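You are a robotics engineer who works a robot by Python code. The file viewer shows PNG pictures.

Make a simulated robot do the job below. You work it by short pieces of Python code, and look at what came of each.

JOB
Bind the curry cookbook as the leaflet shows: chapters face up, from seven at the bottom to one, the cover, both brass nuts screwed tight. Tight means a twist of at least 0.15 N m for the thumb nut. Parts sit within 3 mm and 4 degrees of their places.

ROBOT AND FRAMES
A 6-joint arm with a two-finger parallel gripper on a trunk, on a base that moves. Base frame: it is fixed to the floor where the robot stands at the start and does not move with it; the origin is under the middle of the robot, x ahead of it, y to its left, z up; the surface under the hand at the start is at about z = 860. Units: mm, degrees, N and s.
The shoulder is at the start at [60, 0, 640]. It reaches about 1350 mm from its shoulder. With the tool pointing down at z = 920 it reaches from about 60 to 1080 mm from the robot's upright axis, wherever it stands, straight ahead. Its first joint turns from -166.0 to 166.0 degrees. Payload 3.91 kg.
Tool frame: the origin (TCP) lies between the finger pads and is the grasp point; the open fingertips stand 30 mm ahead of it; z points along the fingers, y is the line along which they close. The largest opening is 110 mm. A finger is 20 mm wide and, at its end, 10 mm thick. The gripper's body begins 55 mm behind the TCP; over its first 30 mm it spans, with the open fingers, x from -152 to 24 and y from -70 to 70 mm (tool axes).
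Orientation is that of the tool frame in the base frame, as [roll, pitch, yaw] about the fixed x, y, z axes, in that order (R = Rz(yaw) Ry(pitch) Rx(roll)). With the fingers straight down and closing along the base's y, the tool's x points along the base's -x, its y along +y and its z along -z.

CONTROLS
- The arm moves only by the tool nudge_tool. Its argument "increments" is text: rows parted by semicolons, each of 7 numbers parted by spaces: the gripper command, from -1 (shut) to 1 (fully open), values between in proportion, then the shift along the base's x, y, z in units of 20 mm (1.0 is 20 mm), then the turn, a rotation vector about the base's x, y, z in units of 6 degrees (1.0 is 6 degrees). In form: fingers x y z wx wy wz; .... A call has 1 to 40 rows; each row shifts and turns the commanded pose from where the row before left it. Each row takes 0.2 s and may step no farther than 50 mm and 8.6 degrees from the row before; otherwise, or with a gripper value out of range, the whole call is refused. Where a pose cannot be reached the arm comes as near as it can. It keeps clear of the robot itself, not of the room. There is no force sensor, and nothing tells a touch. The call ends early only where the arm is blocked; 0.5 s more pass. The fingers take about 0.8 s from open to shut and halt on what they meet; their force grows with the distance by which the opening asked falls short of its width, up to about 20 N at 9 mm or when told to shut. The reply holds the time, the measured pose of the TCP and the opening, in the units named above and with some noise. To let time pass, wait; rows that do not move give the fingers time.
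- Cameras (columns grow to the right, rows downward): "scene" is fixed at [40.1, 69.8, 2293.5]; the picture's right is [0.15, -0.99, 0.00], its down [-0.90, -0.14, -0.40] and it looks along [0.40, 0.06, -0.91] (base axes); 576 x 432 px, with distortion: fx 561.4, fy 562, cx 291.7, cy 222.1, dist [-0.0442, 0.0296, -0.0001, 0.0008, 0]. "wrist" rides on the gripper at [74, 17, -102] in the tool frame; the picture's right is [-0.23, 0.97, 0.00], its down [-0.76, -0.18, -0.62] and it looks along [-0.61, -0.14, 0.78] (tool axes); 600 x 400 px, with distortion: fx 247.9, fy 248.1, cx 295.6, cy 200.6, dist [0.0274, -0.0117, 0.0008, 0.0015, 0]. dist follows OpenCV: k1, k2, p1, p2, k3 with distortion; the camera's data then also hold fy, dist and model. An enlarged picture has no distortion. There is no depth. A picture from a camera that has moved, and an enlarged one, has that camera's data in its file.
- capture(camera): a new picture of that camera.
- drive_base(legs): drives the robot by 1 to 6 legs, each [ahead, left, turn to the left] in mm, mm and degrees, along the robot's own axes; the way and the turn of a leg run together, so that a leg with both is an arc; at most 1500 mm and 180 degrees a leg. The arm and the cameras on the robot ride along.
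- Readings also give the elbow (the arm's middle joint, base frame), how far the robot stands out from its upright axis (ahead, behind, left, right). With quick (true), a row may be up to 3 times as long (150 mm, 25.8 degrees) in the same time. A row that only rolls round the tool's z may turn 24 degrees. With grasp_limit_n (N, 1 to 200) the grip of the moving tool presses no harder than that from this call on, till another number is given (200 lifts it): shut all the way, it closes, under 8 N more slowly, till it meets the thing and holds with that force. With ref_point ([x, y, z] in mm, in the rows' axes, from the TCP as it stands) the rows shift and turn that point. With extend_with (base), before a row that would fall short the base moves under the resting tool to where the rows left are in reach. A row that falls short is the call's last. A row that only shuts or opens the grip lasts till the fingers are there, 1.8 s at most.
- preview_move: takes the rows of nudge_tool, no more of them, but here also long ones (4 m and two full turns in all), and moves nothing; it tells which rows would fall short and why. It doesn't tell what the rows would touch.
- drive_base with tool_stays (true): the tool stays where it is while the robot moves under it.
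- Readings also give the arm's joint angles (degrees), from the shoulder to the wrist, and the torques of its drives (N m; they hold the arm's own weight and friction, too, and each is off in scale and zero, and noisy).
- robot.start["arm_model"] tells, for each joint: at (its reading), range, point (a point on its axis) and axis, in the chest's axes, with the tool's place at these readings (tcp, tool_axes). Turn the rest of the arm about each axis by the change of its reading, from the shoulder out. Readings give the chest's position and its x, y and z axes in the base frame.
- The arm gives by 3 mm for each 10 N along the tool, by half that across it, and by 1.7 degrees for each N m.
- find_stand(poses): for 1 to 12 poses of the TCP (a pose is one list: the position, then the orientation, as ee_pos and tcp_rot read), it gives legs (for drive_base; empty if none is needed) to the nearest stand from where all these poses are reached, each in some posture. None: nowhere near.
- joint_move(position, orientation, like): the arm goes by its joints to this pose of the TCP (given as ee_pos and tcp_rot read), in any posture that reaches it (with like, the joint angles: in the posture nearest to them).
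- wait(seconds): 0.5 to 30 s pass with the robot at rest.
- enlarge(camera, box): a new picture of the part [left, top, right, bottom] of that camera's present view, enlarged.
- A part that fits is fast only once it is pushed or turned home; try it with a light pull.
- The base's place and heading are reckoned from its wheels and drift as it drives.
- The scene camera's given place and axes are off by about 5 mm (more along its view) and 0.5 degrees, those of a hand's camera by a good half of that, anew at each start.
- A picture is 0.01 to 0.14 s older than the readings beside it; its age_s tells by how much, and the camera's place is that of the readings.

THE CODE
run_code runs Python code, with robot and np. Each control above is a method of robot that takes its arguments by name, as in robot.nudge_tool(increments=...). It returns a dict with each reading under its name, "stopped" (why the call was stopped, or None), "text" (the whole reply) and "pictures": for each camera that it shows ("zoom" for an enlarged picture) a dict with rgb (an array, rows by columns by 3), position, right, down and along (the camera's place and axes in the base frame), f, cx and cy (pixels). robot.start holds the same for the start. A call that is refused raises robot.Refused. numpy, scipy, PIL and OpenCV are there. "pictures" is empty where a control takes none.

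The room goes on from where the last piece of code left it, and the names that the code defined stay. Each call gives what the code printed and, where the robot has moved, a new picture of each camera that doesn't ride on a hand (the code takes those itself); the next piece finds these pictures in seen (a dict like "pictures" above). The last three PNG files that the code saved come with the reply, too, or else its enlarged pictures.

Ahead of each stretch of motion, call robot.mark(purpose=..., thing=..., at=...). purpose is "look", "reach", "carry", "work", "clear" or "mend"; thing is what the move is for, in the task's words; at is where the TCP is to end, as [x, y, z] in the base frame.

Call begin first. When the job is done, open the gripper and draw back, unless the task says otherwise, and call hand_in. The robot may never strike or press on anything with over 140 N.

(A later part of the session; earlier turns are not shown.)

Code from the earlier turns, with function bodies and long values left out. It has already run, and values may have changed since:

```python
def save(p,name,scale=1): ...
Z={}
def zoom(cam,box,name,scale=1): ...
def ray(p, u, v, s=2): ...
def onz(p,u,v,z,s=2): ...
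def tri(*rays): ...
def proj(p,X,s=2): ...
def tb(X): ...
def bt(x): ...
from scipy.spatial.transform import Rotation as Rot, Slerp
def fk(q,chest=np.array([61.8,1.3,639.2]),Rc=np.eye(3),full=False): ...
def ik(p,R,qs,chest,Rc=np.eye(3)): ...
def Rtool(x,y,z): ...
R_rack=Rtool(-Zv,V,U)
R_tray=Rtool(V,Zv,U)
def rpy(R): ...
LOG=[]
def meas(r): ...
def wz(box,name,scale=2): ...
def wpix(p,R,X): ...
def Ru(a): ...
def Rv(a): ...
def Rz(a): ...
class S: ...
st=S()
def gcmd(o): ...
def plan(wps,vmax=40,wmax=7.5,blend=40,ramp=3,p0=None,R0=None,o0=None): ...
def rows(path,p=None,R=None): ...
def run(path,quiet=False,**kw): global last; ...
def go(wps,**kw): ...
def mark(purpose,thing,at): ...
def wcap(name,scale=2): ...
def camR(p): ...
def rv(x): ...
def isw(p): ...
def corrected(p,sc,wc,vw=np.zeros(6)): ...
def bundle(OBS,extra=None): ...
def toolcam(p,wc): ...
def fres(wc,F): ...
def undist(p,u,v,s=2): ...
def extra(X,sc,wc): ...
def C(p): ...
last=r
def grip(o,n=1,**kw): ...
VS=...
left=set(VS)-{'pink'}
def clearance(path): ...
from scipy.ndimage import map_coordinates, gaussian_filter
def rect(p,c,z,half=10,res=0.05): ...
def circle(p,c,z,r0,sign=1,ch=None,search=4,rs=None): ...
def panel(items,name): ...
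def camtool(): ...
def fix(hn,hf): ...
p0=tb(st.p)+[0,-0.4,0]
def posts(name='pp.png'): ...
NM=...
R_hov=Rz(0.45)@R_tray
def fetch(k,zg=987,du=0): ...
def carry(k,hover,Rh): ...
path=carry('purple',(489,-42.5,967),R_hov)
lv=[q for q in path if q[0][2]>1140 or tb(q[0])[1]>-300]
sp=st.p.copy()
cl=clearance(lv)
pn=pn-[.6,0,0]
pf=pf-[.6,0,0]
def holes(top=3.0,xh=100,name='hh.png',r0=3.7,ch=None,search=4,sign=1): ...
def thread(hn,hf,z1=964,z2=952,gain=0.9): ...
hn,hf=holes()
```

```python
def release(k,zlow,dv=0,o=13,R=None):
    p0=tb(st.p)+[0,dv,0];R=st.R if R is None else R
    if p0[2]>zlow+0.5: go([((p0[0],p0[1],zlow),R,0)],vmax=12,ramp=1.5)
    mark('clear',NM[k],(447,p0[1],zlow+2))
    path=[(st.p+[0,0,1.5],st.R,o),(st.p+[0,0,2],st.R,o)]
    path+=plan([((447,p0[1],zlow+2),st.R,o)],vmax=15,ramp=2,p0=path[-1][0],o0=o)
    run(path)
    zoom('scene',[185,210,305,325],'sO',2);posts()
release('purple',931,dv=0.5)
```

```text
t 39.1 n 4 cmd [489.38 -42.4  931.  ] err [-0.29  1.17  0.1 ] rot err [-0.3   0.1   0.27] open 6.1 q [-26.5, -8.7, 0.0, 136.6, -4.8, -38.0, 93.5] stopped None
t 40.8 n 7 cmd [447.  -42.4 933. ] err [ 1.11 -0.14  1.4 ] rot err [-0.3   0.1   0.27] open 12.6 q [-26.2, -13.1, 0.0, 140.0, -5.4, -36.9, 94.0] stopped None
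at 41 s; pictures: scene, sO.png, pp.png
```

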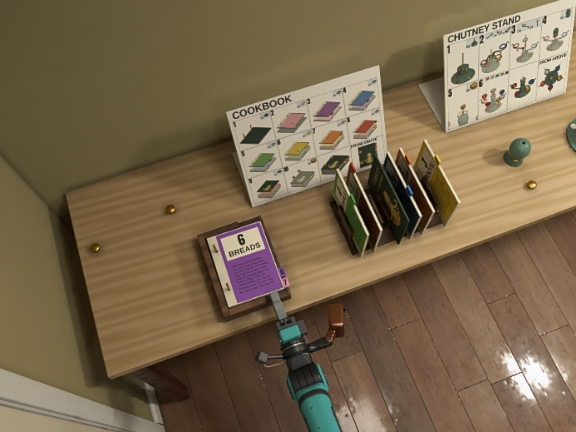

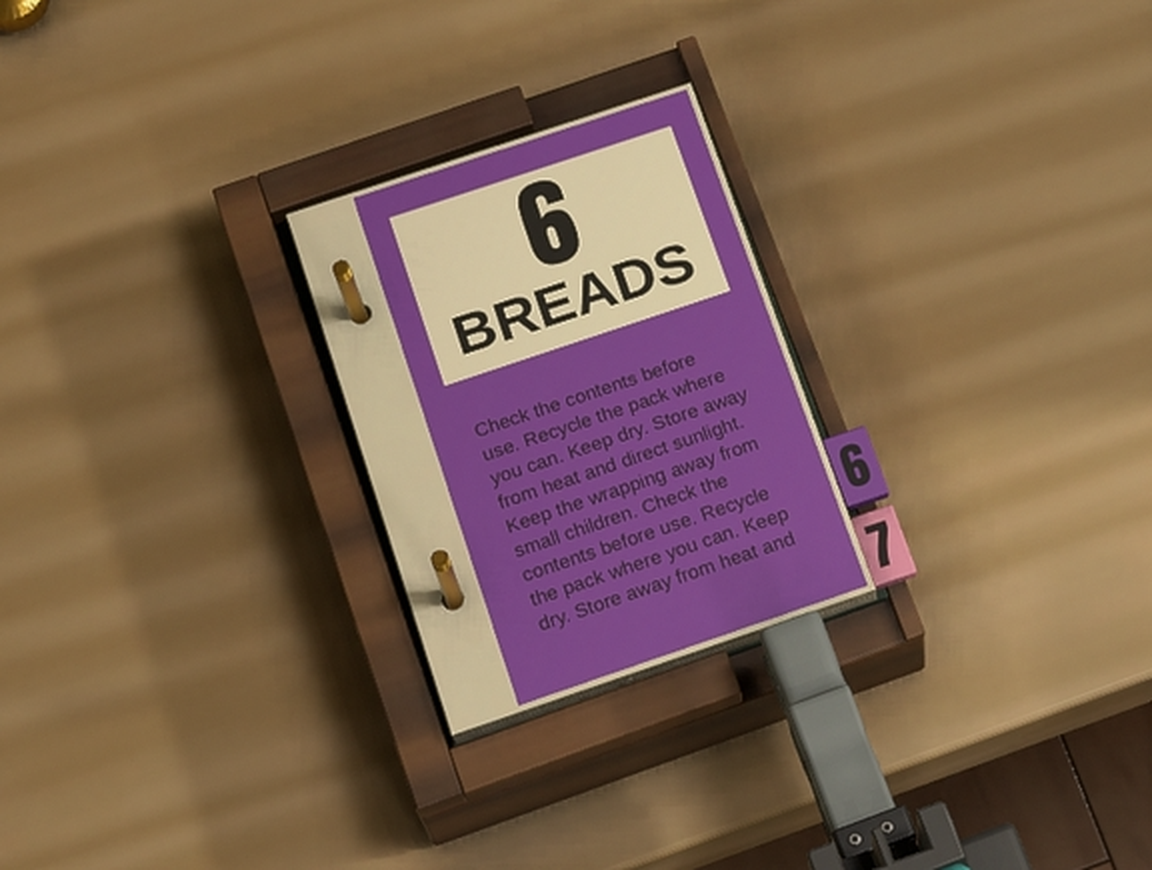

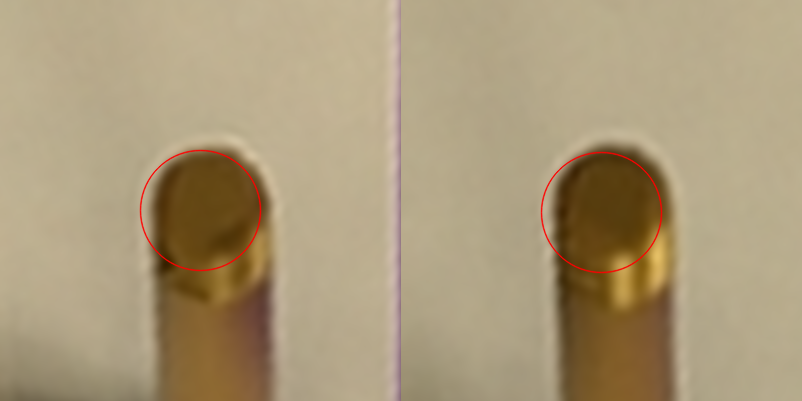

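```python
def postfit(p,c,sign=1):
    I=gaussian_filter(p['rgb'].astype(float).mean(2),0.4);cp=C(p)
    a=np.radians(np.linspace(-90,90,25));e=np.stack([np.cos(a),np.sin(a),0*a],1)
    base=np.r_[e*0,[[-k,0,0] for k in (.5,1,1.5,2,6,7,8,9)]*2];e=np.r_[e,[[0,1,0]]*8,[[0,-1,0]]*8]
    def sc_(x):
        ctr=np.array([x[0],x[1],960.4])+base;o=proj(cp,bt(ctr+e*3.3),1);i=proj(cp,bt(ctr+e*2.5),1)
        d=sign*(map_coordinates(I,[o[:,1],o[:,0]],order=1)-map_coordinates(I,[i[:,1],i[:,0]],order=1))
        return -np.mean(np.sign(d)*np.sqrt(np.abs(d)))
    return np.array(min(((c[0]+du,c[1]+dv) for du in np.arange(-2.5,1.6,.1) for dv in np.arange(-2,2.01,.1)),key=sc_))
def posts(name='pp.png',sign=1):
    global pn,pf
    p=robot.enlarge(camera='scene',box=[180,232,276,304])['pictures']['zoom'];Z['pp']=p
    a=postfit(p,pn,sign);b=postfit(p,pf,sign)
    panel([(p,pn,960.4,[(*a,2.9,(255,0,0))]),(p,pf,960.4,[(*b,2.9,(255,0,0))])],name)
    pn=np.r_[a+[.4,0],960.4];pf=np.r_[b+[.45,0],960.4];print('posts',pn,pf)
posts()
def bring(k,hover,Rh):
    path=carry(k,hover,Rh)
    lv=[q for q in path if q[0][2]>1140 or tb(q[0])[1]>VS[k]+8]
    sp=st.p.copy();st.p=lv[0][0];cl=clearance(lv) if left else 99;st.p=sp
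    print(len(path),cl);assert cl>9
    run(path)
fetch('blue',du=-4)
bring('blue',(485.3,-42.8,967),R_hov)
hn,hf=holes()
wz([170,0,430,250],'wHz')
```

```text
posts [536.55  58.25 960.4 ] [646.35  59.   960.4 ]
t 45.5 n 21 cmd [ 506.36 -448.3   987.  ] err [-0.27 -0.14  1.3 ] rot err [0.29 0.28 0.  ] open 5.8 q [15.3, 5.8, 0.0, 114.2, -62.9, -51.6, 50.6] stopped None
26 18.644794166378688
t 50.9 n 26 cmd [485.3 -42.8 967. ] err [ 0.05  1.03 -0.7 ] rot err [-0.3   0.1   0.25] open 5.8 q [-26.5, -11.4, 0.0, 134.6, -5.4, -33.4, 94.3] stopped None
tool [484.91 -42.13 967.53] rot [-0.25  0.05  0.04] z holes 970.2 970.1 off near [-0.38  0.96] far [-0.74  1.49] r 3.73 3.72 score 10.3 9.9
at 51 s; pictures: scene, pp.png, hh.png, wHz.png
```

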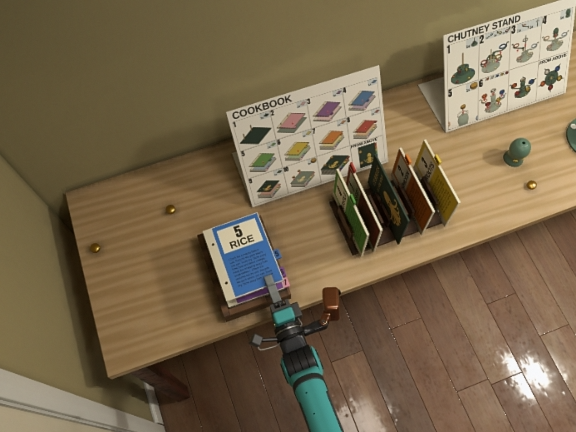

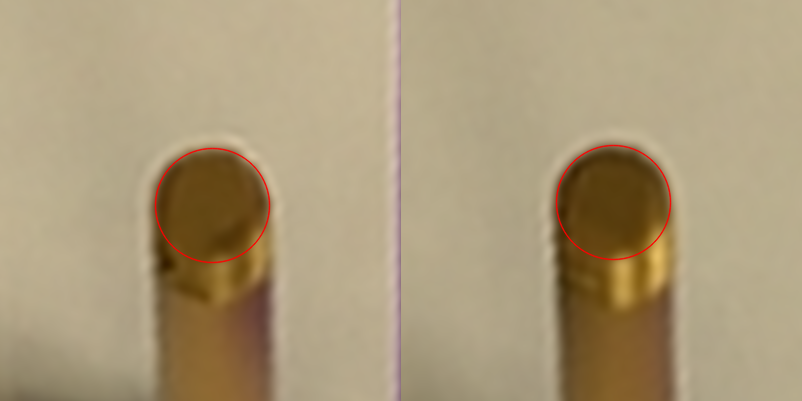

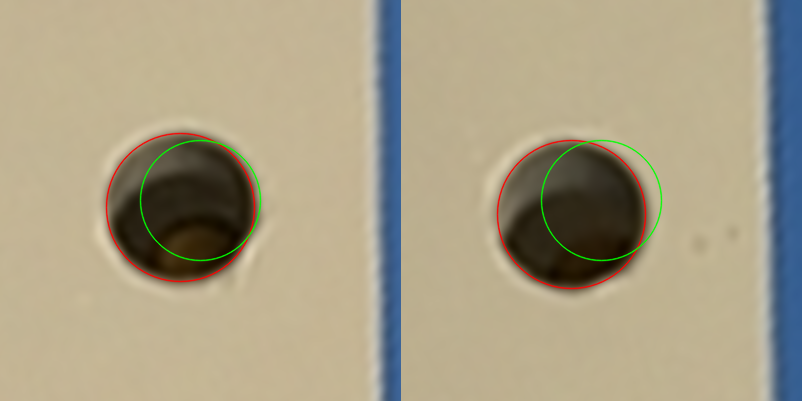

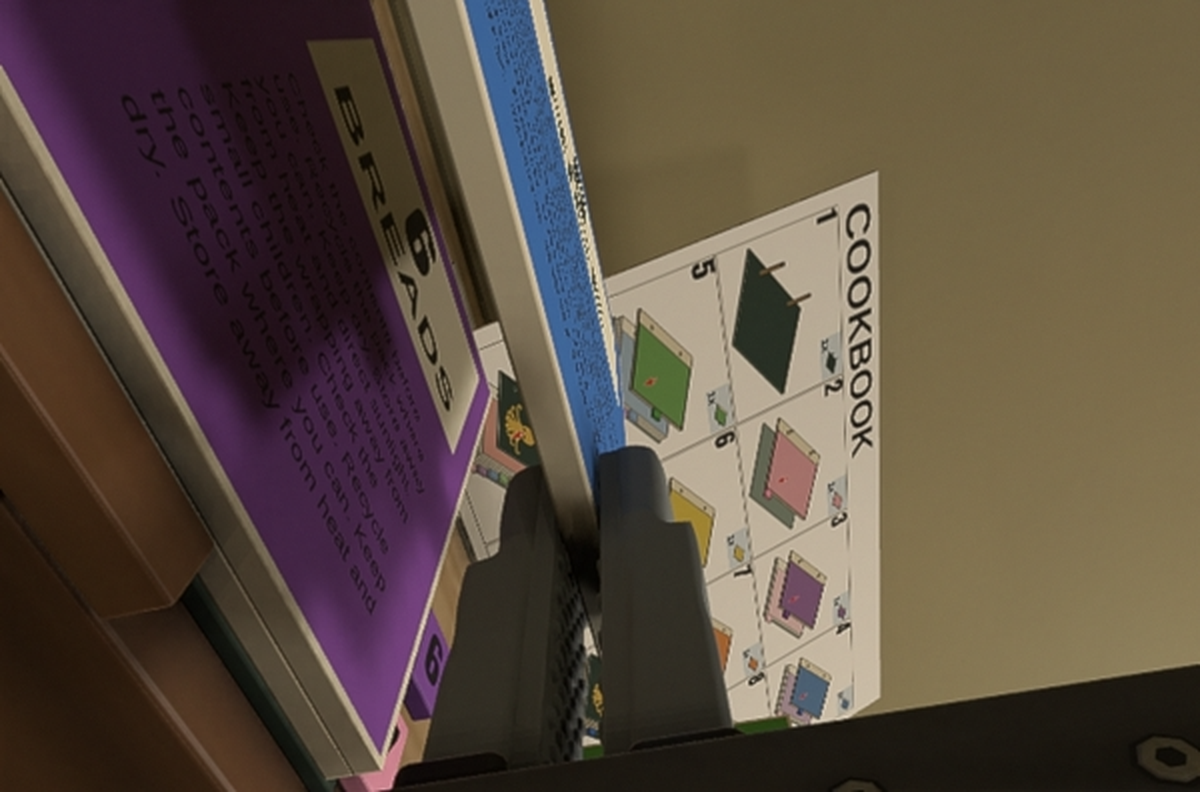

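```python
mark('carry',NM['blue'],(485,-43,933))
thread(hn,hf,gain=0.6)
holes();print(last['joint torques'])
```

```text
t 52.4 n 6 cmd [485.34 -43.23 952.  ] err [0.29 1.54 0.  ] rot err [-0.2  -0.    0.22] open 5.7 q [-26.5, -10.4, 0.0, 135.6, -5.2, -35.4, 94.0] stopped None
tool [487.24 -43.75 952.94] rot [-0.21 -0.04  0.25] z holes 955.7 955.7 off near [0.63 0.4 ] far [0.46 0.63] r 3.82 3.99 score 8.5 8.0
[-0.92, -19.13, 1.42, -25.84, -0.41, -1.03, -0.21]
at 52 s; pictures: scene, hh.png
```

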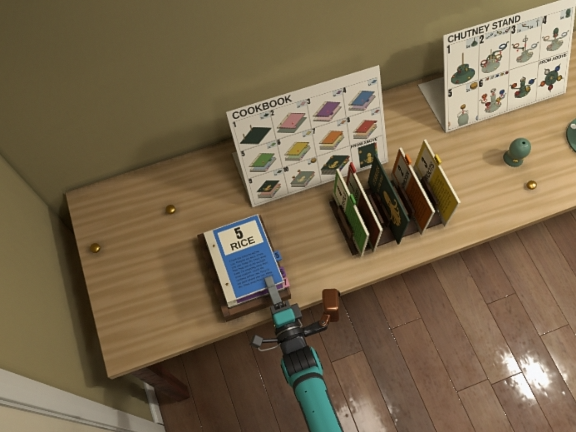

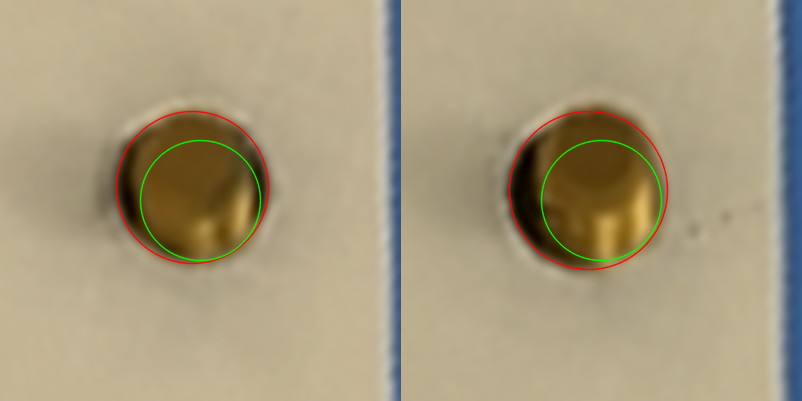

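```python
release('blue',934,dv=-0.2)
```

```text
t 53.5 n 4 cmd [485.34 -43.43 934.  ] err [-0.33  1.05  0.8 ] rot err [-0.3   0.1   0.32] open 5.7 q [-26.4, -9.3, 0.0, 136.7, -5.1, -37.6, 93.8] stopped None
t 55.3 n 7 cmd [447.   -43.43 936.  ] err [2.11 0.21 1.1 ] rot err [0.2  0.   0.22] open 12.5 q [-26.1, -13.3, 0.0, 139.9, -5.8, -36.9, 94.9] stopped None
posts [536.75  58.65 960.4 ] [646.5  59.3 960.4]
at 55 s; pictures: scene, sO.png, pp.png
```

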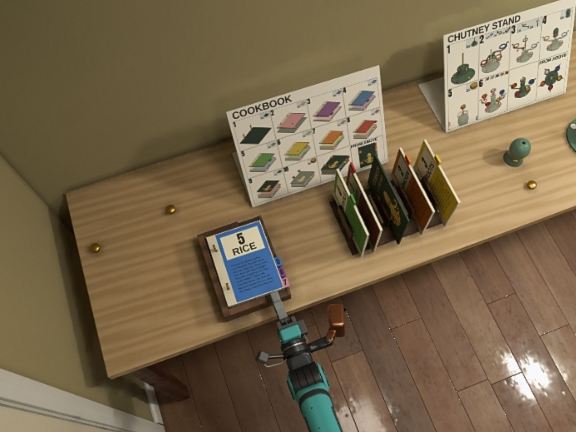

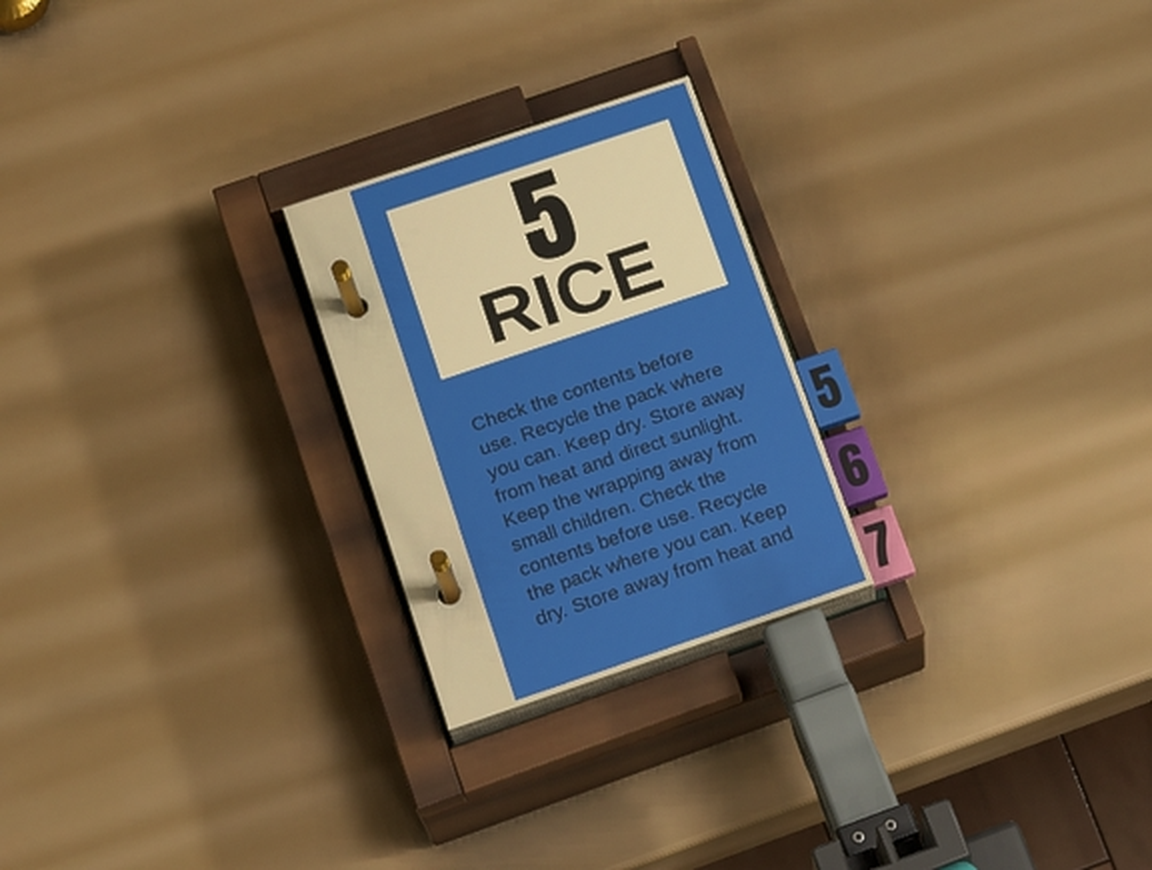

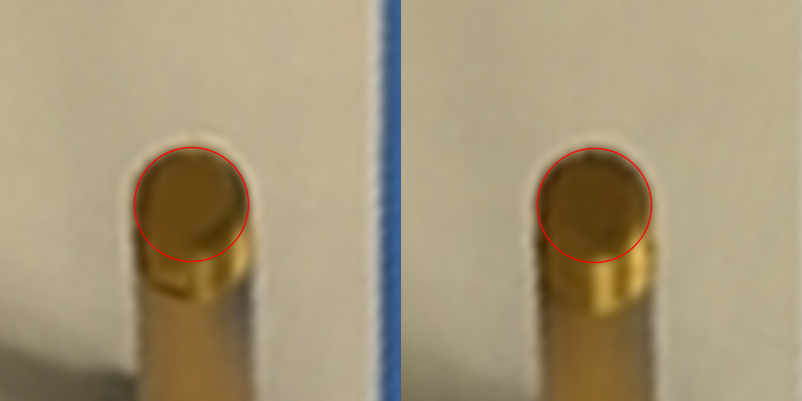

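```python
R_hov=Rz(0.25)@R_tray
fetch('green',du=-4)
bring('green',(485.3,-42.9,967),R_hov)
hn,hf=holes()
wz([170,0,430,250],'wHz')
```

```text
t 60.0 n 21 cmd [ 505.64 -305.1   987.  ] err [ 2.19 -0.06  2.3 ] rot err [ 0.25  0.17 -0.  ] open 5.7 q [3.7, -2.4, 0.0, 123.4, -51.1, -43.7, 42.0] stopped None
22 51.09773199385978
t 64.6 n 22 cmd [485.3 -42.9 967. ] err [ 2.44 -0.32 -0.6 ] rot err [ 0.1   0.1  -0.05] open 5.7 q [-26.5, -11.1, 0.0, 134.4, -4.8, -33.4, 93.9] stopped None
tool [487.21 -43.47 966.96] rot [ 0.02  0.12 -0.13] z holes 970.4 970.3 off near [1.49 0.23] far [1.16 0.17] r 3.72 3.74 score 10.5 10.0
at 65 s; pictures: scene, hh.png, wHz.png
```

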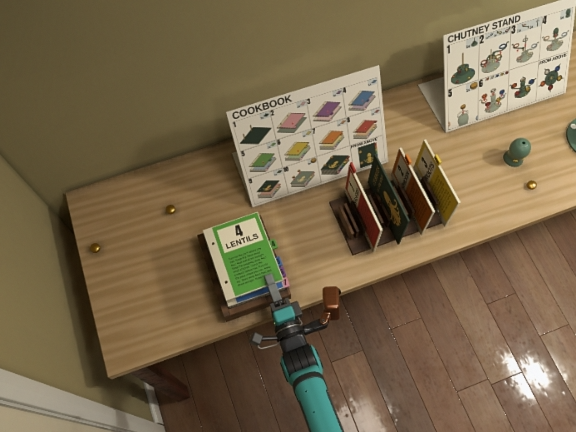

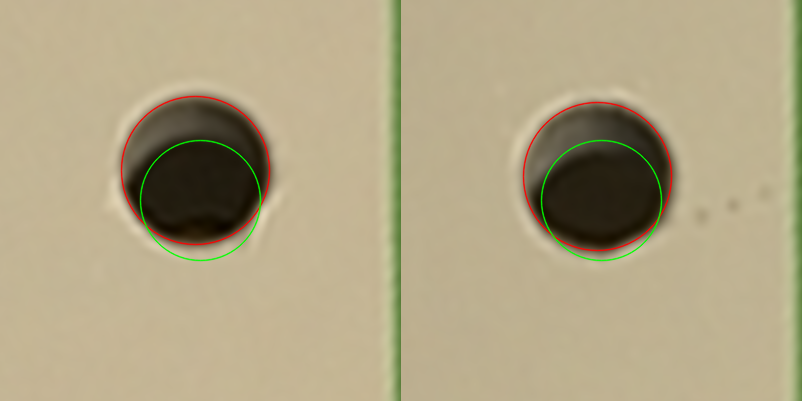

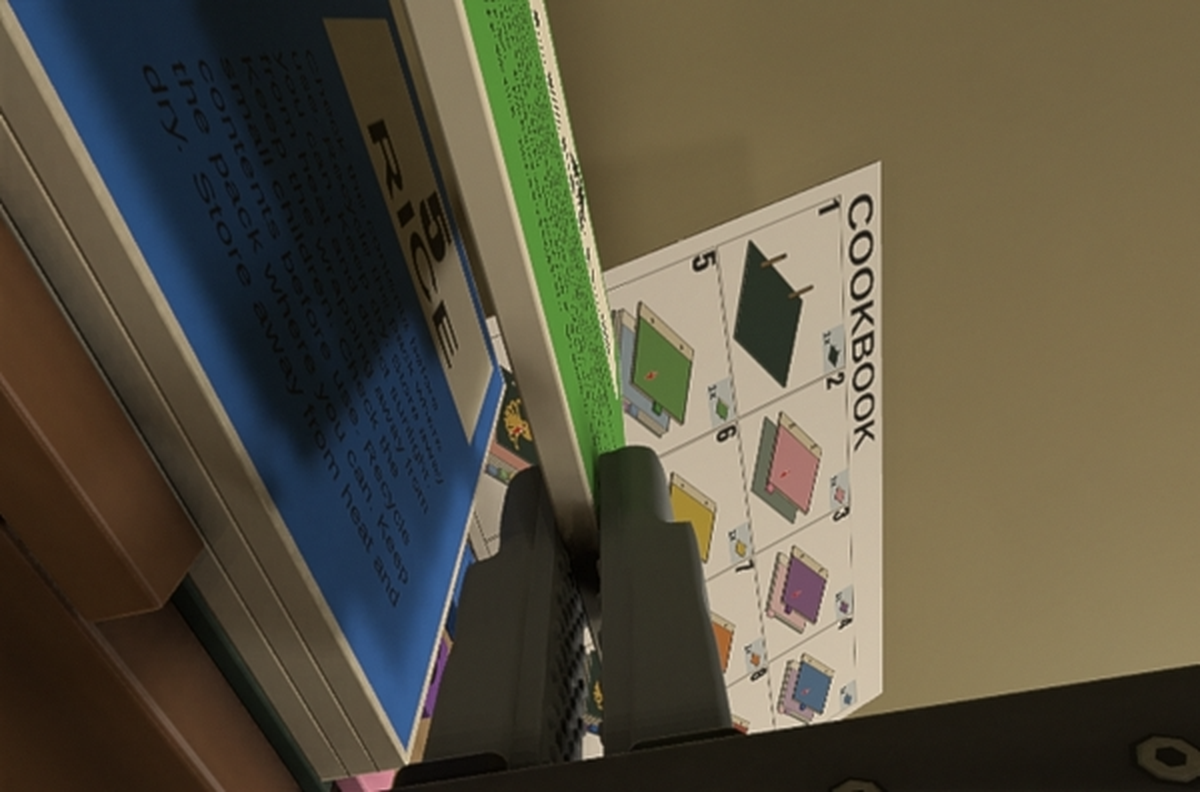

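```python
mark('carry',NM['green'],(484,-43,940))
thread(hn,hf,gain=0.85)
holes();print(last['joint torques'])
```

```text
t 66.4 n 6 cmd [484.23 -43.12 952.  ] err [ 1.36 -1.3   1.1 ] rot err [-0.    0.1  -0.08] open 5.7 q [-26.4, -10.5, 0.0, 135.5, -4.9, -35.1, 93.9] stopped None
tool [486.48 -45.08 954.8 ] rot [-0.06  0.1   0.01] z holes 956.8 956.7 off near [-0.49 -0.37] far [-0.72 -0.32] r 3.92 4.0 score 8.6 7.9
[0.68, -18.38, 1.08, -25.74, -0.23, -1.21, -0.33]
at 66 s; pictures: scene, hh.png
```

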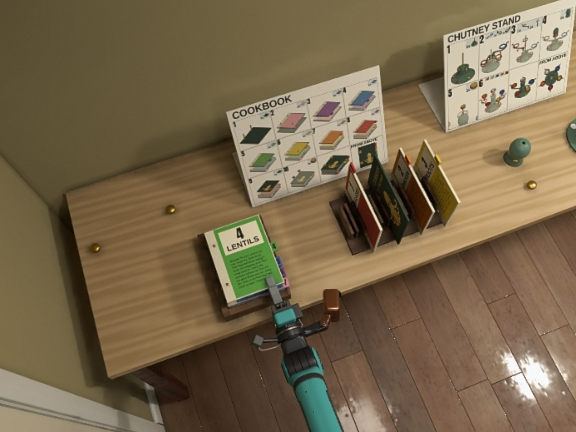

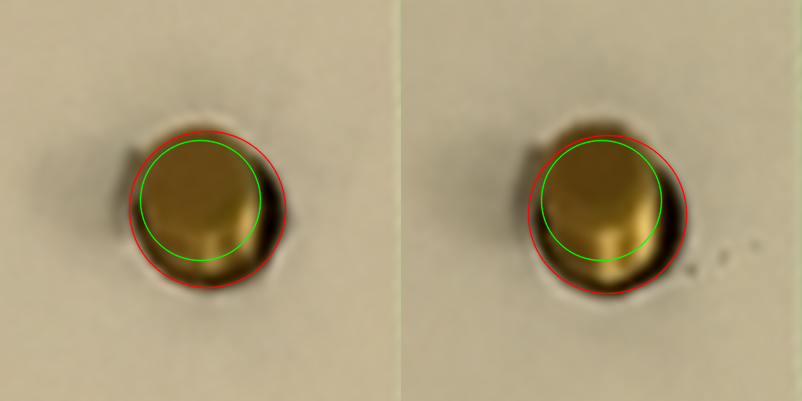

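```python
release('green',940,dv=0.2)
```

```text
t 67.3 n 3 cmd [484.23 -42.92 940.  ] err [ 1.27 -0.42  1.1 ] rot err [ 0.1   0.1  -0.08] open 5.6 q [-26.6, -9.8, 0.0, 136.4, -4.2, -36.7, 93.3] stopped None
t 69.1 n 7 cmd [447.   -42.92 942.  ] err [2.14 1.41 1.  ] rot err [ 0.1   0.1  -0.18] open 12.7 q [-26.4, -13.8, 0.0, 139.5, -4.6, -35.7, 93.7] stopped None
posts [536.65  58.85 960.4 ] [646.35  59.4  960.4 ]
at 69 s; pictures: scene, sO.png, pp.png
```

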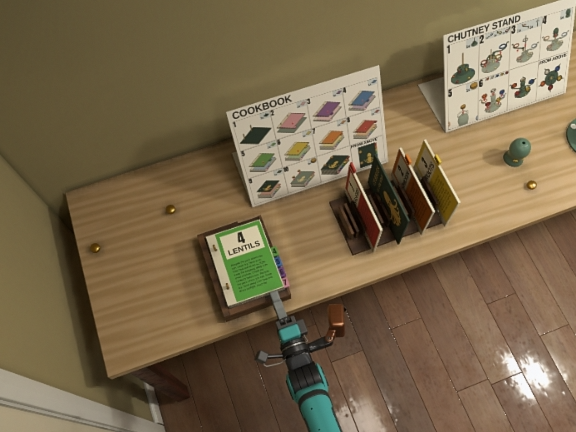

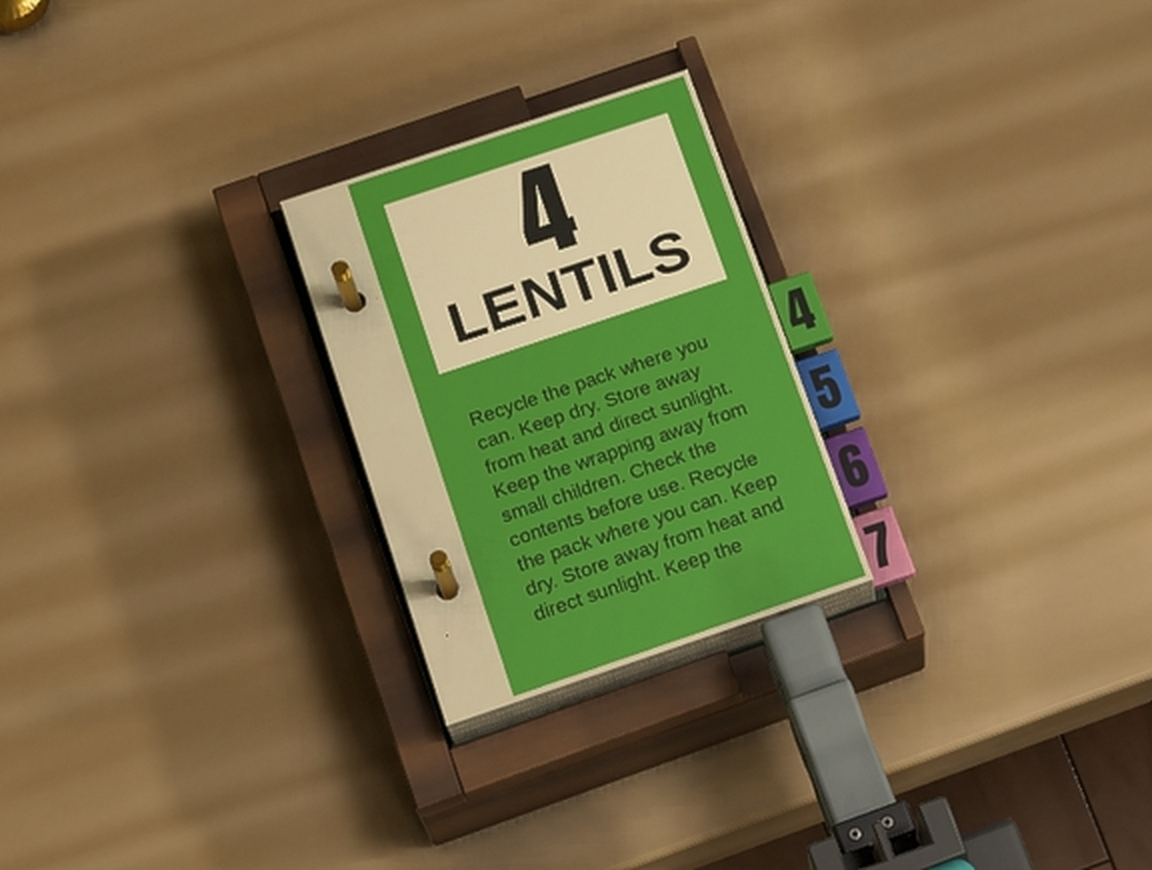

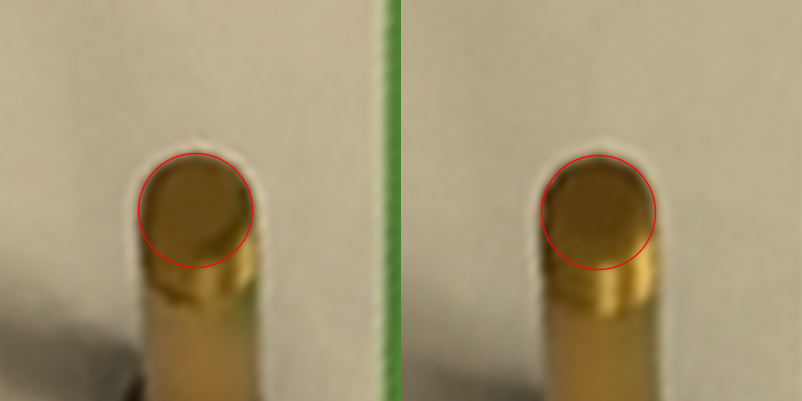

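```python
fetch('yellow',du=-4)
bring('yellow',(485.0,-42.8,967),R_hov)
hn,hf=holes()
wz([170,0,430,250],'wHz')
```

```text
t 74.3 n 22 cmd [ 506.9 -556.   987. ] err [ 0.1  -0.97  1.4 ] rot err [0.26 0.14 0.1 ] open 5.4 q [21.8, 13.0, 0.0, 104.9, -69.2, -56.2, 55.9] stopped None
27 18.905315505925447
t 80.6 n 27 cmd [485.  -42.8 967. ] err [ 0.69 -2.25  1.1 ] rot err [-0.2   0.3   0.05] open 5.5 q [-26.4, -11.4, 0.0, 134.4, -5.4, -33.0, 94.3] stopped None
tool [486.84 -45.41 969.26] rot [-0.1   0.32  0.14] z holes 971.4 971.0 off near [ 0.45 -0.8 ] far [ 0.17 -0.48] r 3.72 3.7 score 10.3 10.0
at 81 s; pictures: scene, hh.png, wHz.png
```

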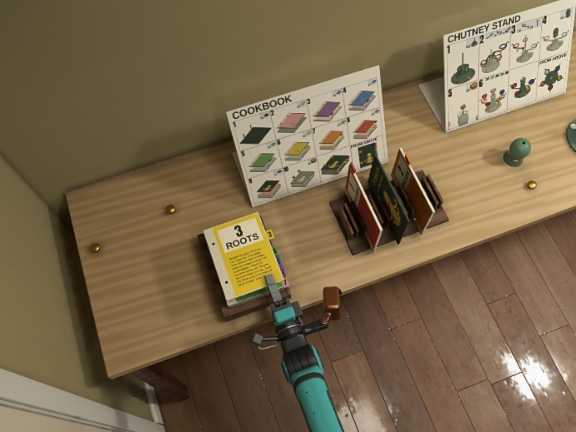

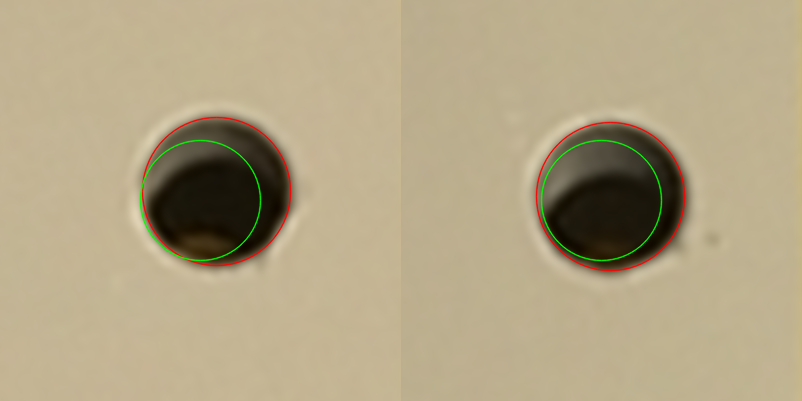

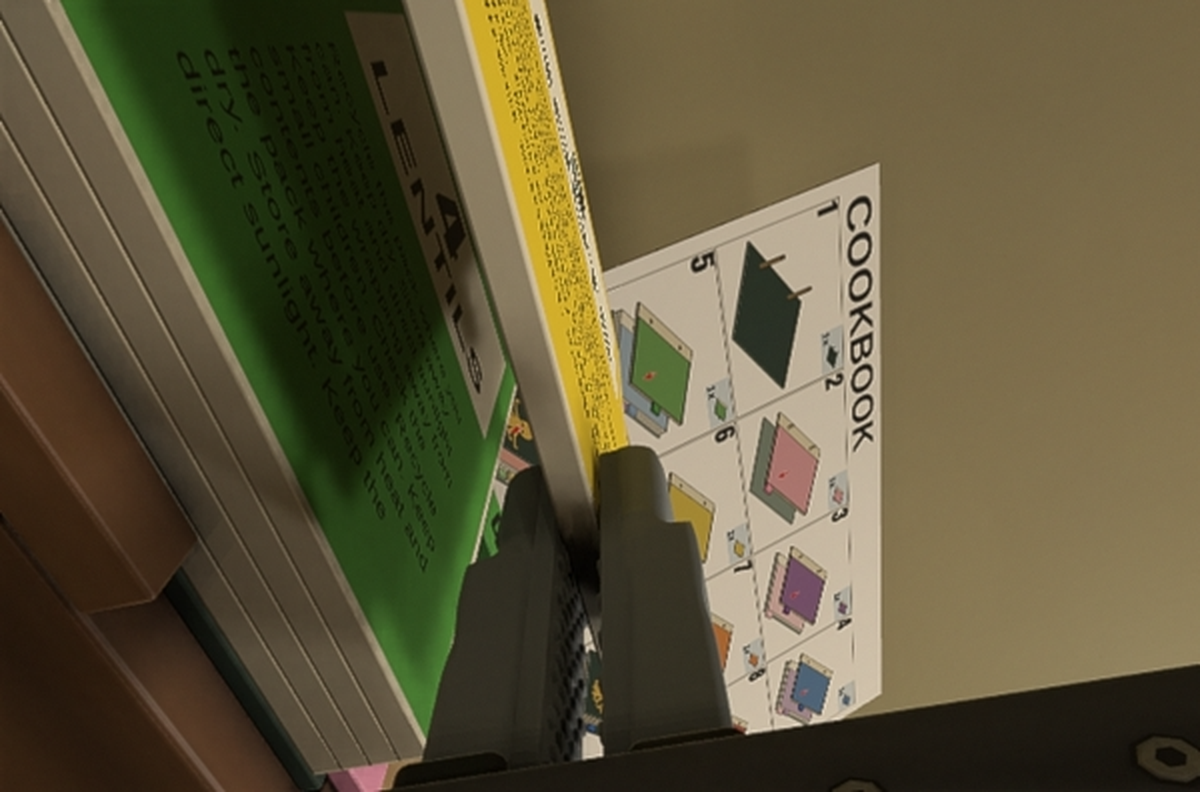

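```python
mark('carry',NM['yellow'],(485,-42,946))
thread(hn,hf,gain=0.8)
holes();print(last['joint torques'])
```

```text
t 82.1 n 6 cmd [484.52 -42.04 952.  ] err [ 0.43 -0.65  2.2 ] rot err [-0.    0.2  -0.02] open 5.4 q [-26.8, -10.7, 0.0, 135.5, -4.1, -34.8, 93.3] stopped None
tool [486.07 -43.18 954.73] rot [ 0.08  0.15 -0.09] z holes 957.2 957.0 off near [-0.01  0.64] far [-0.16  0.5 ] r 3.84 3.88 score 9.1 8.9
[-2.02, -17.76, 1.19, -24.89, -0.45, -0.94, -0.42]
at 82 s; pictures: scene, hh.png
```

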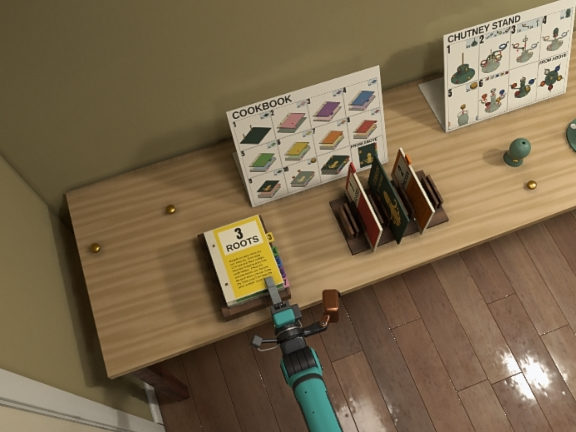

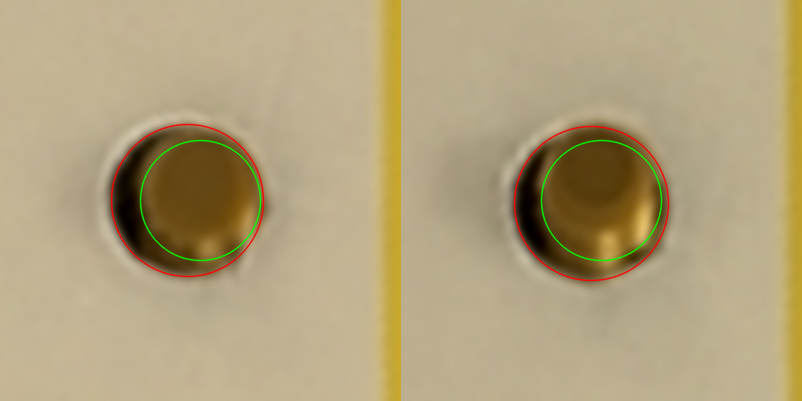

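```python
release('yellow',945.5,dv=-0.4)
```

```text
t 82.8 n 2 cmd [484.52 -42.44 945.5 ] err [-0.01  0.8   1.9 ] rot err [-0.1   0.3   0.18] open 5.4 q [-26.5, -10.3, 0.0, 136.0, -4.7, -35.6, 93.7] stopped None
t 84.5 n 7 cmd [447.   -42.44 947.5 ] err [-0.21  1.44  1.9 ] rot err [-0.    0.4   0.18] open 12.6 q [-26.2, -14.3, 0.0, 139.1, -5.4, -34.6, 94.3] stopped None
posts [536.55  58.95 960.4 ] [646.4  59.6 960.4]
at 84 s; pictures: scene, sO.png, pp.png
```

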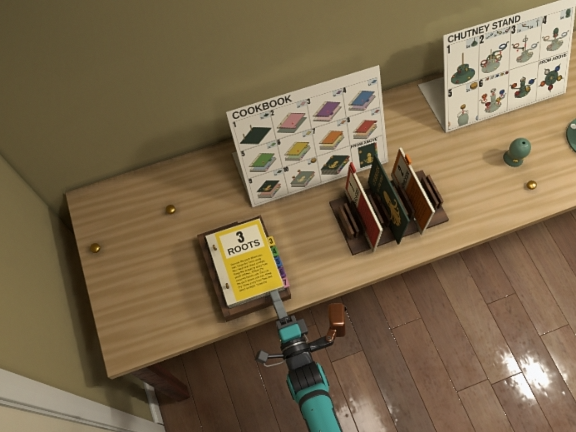

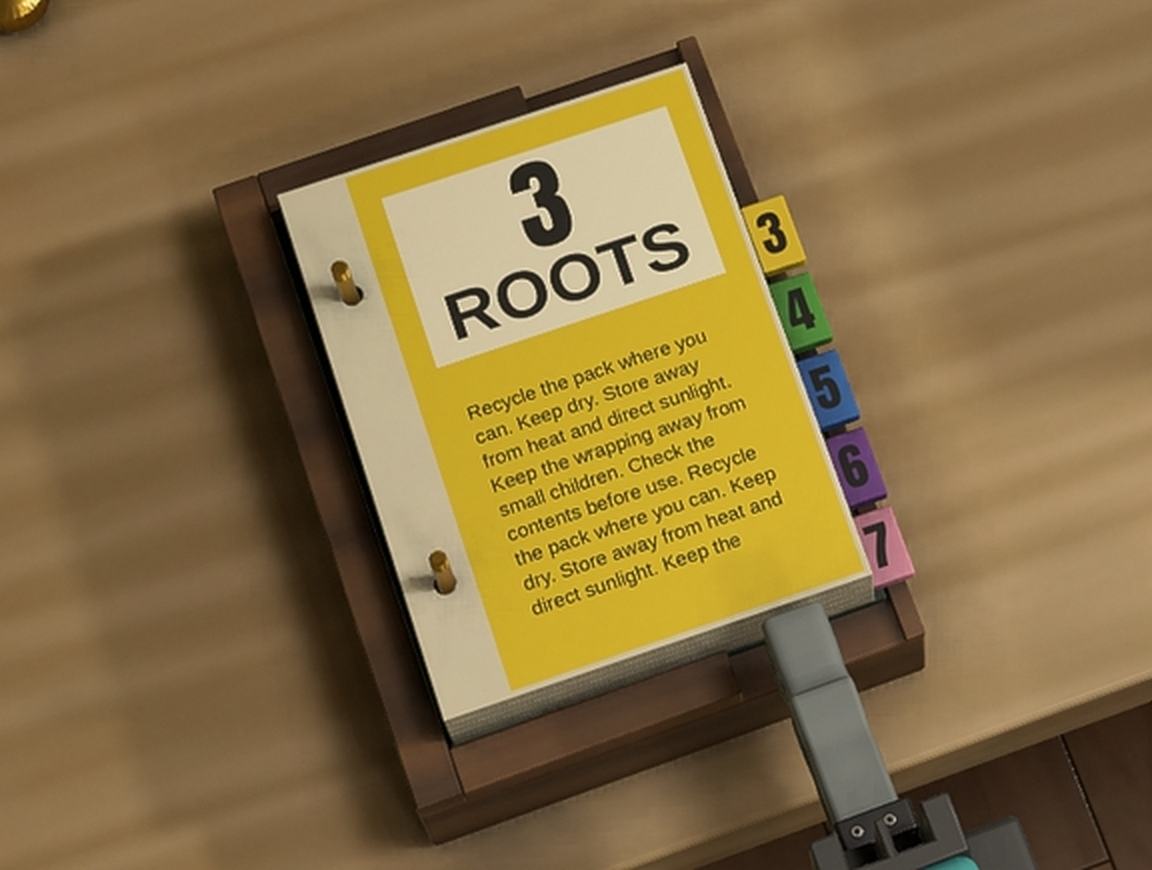

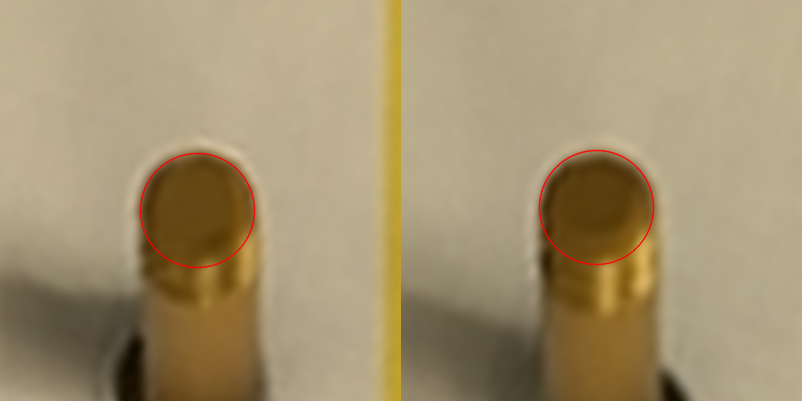

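```python
fetch('orange',du=-4)
bring('orange',(484.8,-42.4,966.5),R_hov)
hn,hf=holes()
wz([170,0,430,250],'wHz')
```

```text
t 89.9 n 21 cmd [ 506.54 -484.4   987.  ] err [-0.42  0.05  1.9 ] rot err [ 0.03 -0.1  -0.  ] open 5.3 q [17.6, 8.0, 0.0, 111.4, -64.7, -53.3, 51.9] stopped None
27 19.081022894897615
t 96.1 n 27 cmd [484.8 -42.4 966.5] err [0.5  0.55 4.1 ] rot err [-0.2   0.3   0.15] open 5.4 q [-26.5, -11.5, 0.0, 134.4, -5.2, -32.8, 94.2] stopped None
tool [486.41 -43.3  971.11] rot [-0.23  0.1   0.2 ] z holes 972.6 972.4 off near [0.4  1.75] far [-0.07  2.64] r 3.72 3.7 score 10.5 10.2
at 96 s; pictures: scene, hh.png, wHz.png
```

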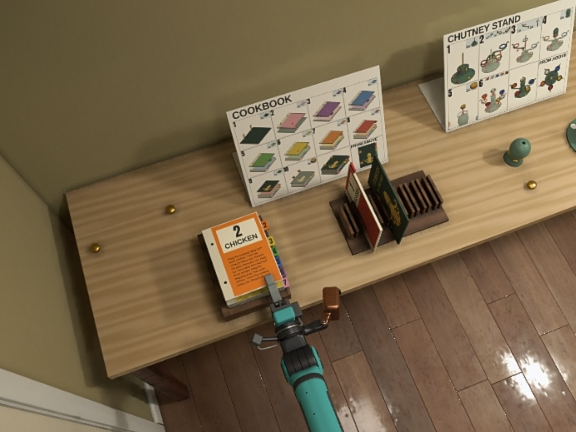

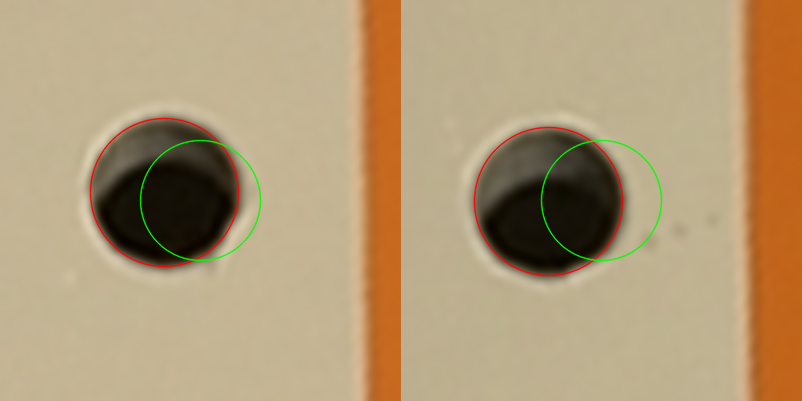

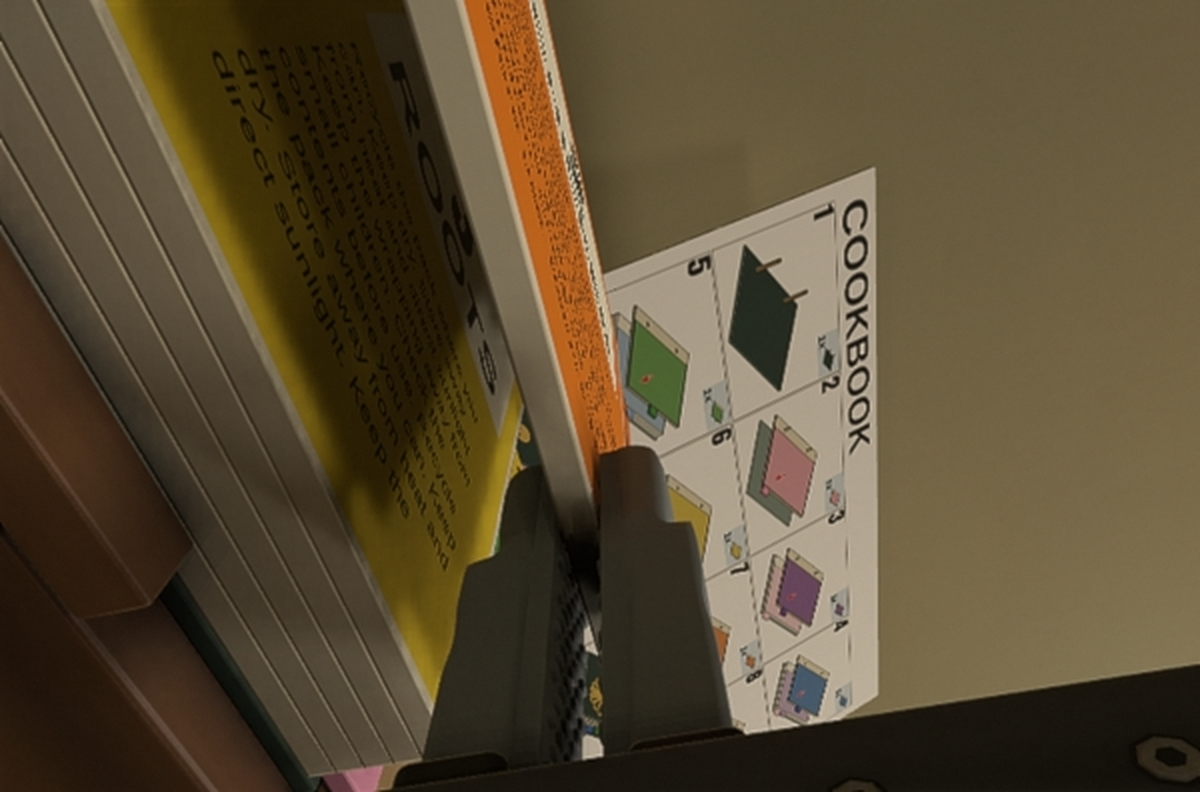

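```python
mark('carry',NM['orange'],(484,-43,951))
p1,Rr=fix(hn,hf);p=tb(st.p);p1=p+(p1-p)*.85;Rr=Rot.from_rotvec(.85*Rot.from_matrix(Rr@st.R.T).as_rotvec()).as_matrix()@st.R
run([(bt(p1+[0,0,-1.5]),Rr,0),(bt(p1+[0,0,-3]),Rr,0)])
hn,hf=holes()
```

```text
t 96.9 n 2 cmd [483.94 -43.52 963.5 ] err [2.62 0.85 1.5 ] rot err [-0.   -0.1   0.05] open 5.4 q [-26.7, -11.1, 0.0, 134.6, -3.9, -33.7, 93.2] stopped None
tool [487.67 -44.44 966.98] rot [-0.07 -0.05 -0.06] z holes 968.8 968.9 off near [2.4  0.57] far [2.07 0.47] r 3.72 3.71 score 10.6 10.2
at 97 s; pictures: scene, hh.png
```

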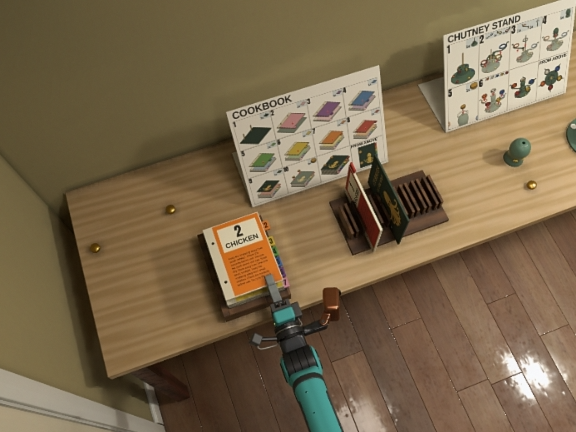

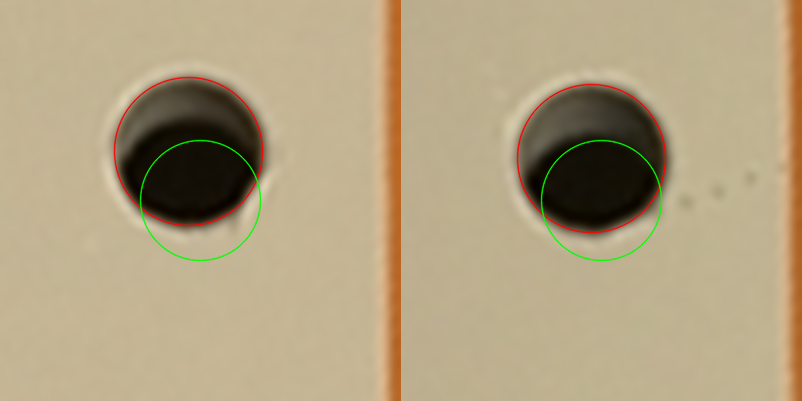

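```python
p1,Rr=fix(hn,hf);p=tb(st.p);p1=p+(p1-p)*.7
run([(bt(p1+[0,0,-1]),st.R,0)])
hn,hf=holes()
E=np.array([np.r_[l[2]['clock'],tb(np.array(l[2]['ee_pos'])-l[0])] for l in LOG]);print(E[2:])
```

```text
t 97.8 n 1 cmd [482.44 -43.96 962.5 ] err [0.84 0.14 1.6 ] rot err [-0.1   0.    0.05] open 5.4 q [-26.6, -11.3, 0.0, 134.8, -4.0, -33.5, 93.3] stopped None
tool [483.75 -44.17 965.89] rot [-0.06  0.16 -0.04] z holes 967.6 967.5 off near [0.38 0.05] far [ 0.   -0.04] r 3.73 3.71 score 10.4 10.2
[[12.1   0.62  0.39  1.1 ]
 [14.2  -0.91  0.63  0.9 ]
 [16.3  -1.46  0.47  0.2 ]
 [20.3  -2.31  0.23 -0.3 ]
 [21.4  -0.46  0.03 -0.4 ]
 [22.1  -0.06 -0.44  0.  ]
 [23.2  -0.35  0.61 -0.7 ]
 [24.4  -0.74  2.15 -0.3 ]
 [26.1  -0.61  1.65 -0.7 ]
 [31.    0.63 -0.19  0.8 ]
 [36.4   1.71  1.28  1.1 ]
 [38.    0.05  0.22 -0.1 ]
 [39.1  -0.29  1.17  0.1 ]
 [40.8   1.11 -0.14  1.4 ]
 [45.5  -0.27 -0.14  1.3 ]
 [50.9   0.05  1.03 -0.7 ]
 [52.4   0.29  1.54  0.  ]
 [53.5  -0.33  1.05  0.8 ]
 [55.3   2.11  0.21  1.1 ]
 [60.    2.19 -0.06  2.3 ]
 [64.6   2.44 -0.32 -0.6 ]
 [66.4   1.36 -1.3   1.1 ]
 [67.3   1.27 -0.42  1.1 ]
 [69.1   2.14  1.41  1.  ]
 [74.3   0.1  -0.97  1.4 ]
 [80.6   0.69 -2.25  1.1 ]
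 [82.1   0.43 -0.65  2.2 ]
 [82.8  -0.01  0.8   1.9 ]
 [84.5  -0.21  1.44  1.9 ]
 [89.9  -0.42  0.05  1.9 ]
 [96.1   0.5   0.55  4.1 ]
 [96.9   2.62  0.85  1.5 ]
 [97.8   0.84  0.14  1.6 ]]
at 98 s; pictures: scene, hh.png
```

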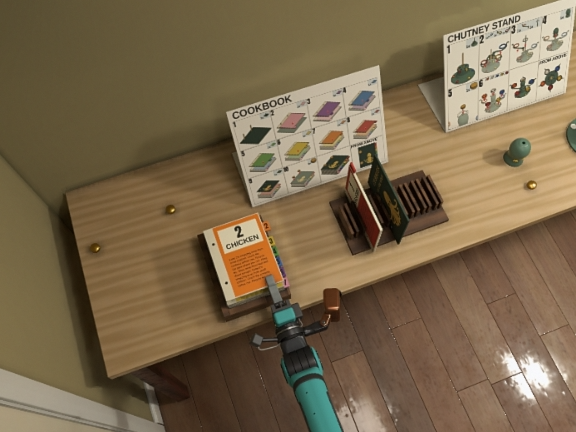

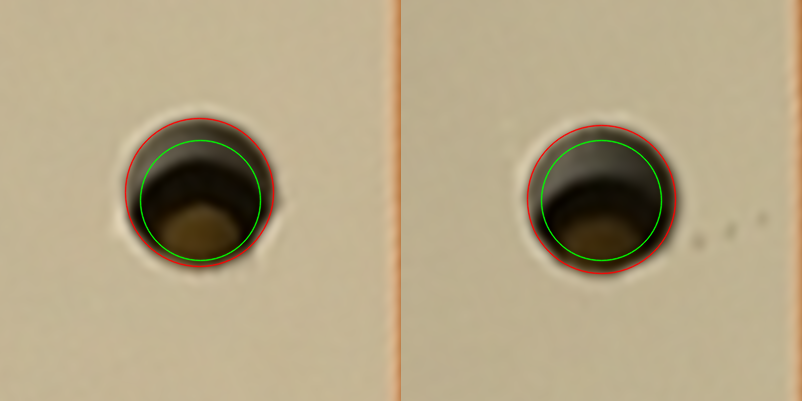

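```python
p=tb(st.p)
run([(bt((p[0],p[1],z)),st.R,0) for z in (960,957,954,950.5)])
holes();print(last['joint torques'])
```

```text
t 98.9 n 4 cmd [482.44 -43.96 950.5 ] err [ 0.25 -0.1   1.3 ] rot err [-0.1   0.2   0.05] open 5.4 q [-26.5, -10.7, 0.0, 135.8, -4.0, -35.0, 93.1] stopped None
tool [483.81 -45.05 953.01] rot [-0.11  0.25 -0.04] z holes 955.1 954.8 off near [-0.19 -0.26] far [-0.87 -0.45] r 3.98 3.82 score 8.0 7.3
[-0.34, -18.15, 1.23, -26.02, -0.18, -1.24, -0.39]
at 99 s; pictures: scene, hh.png
```

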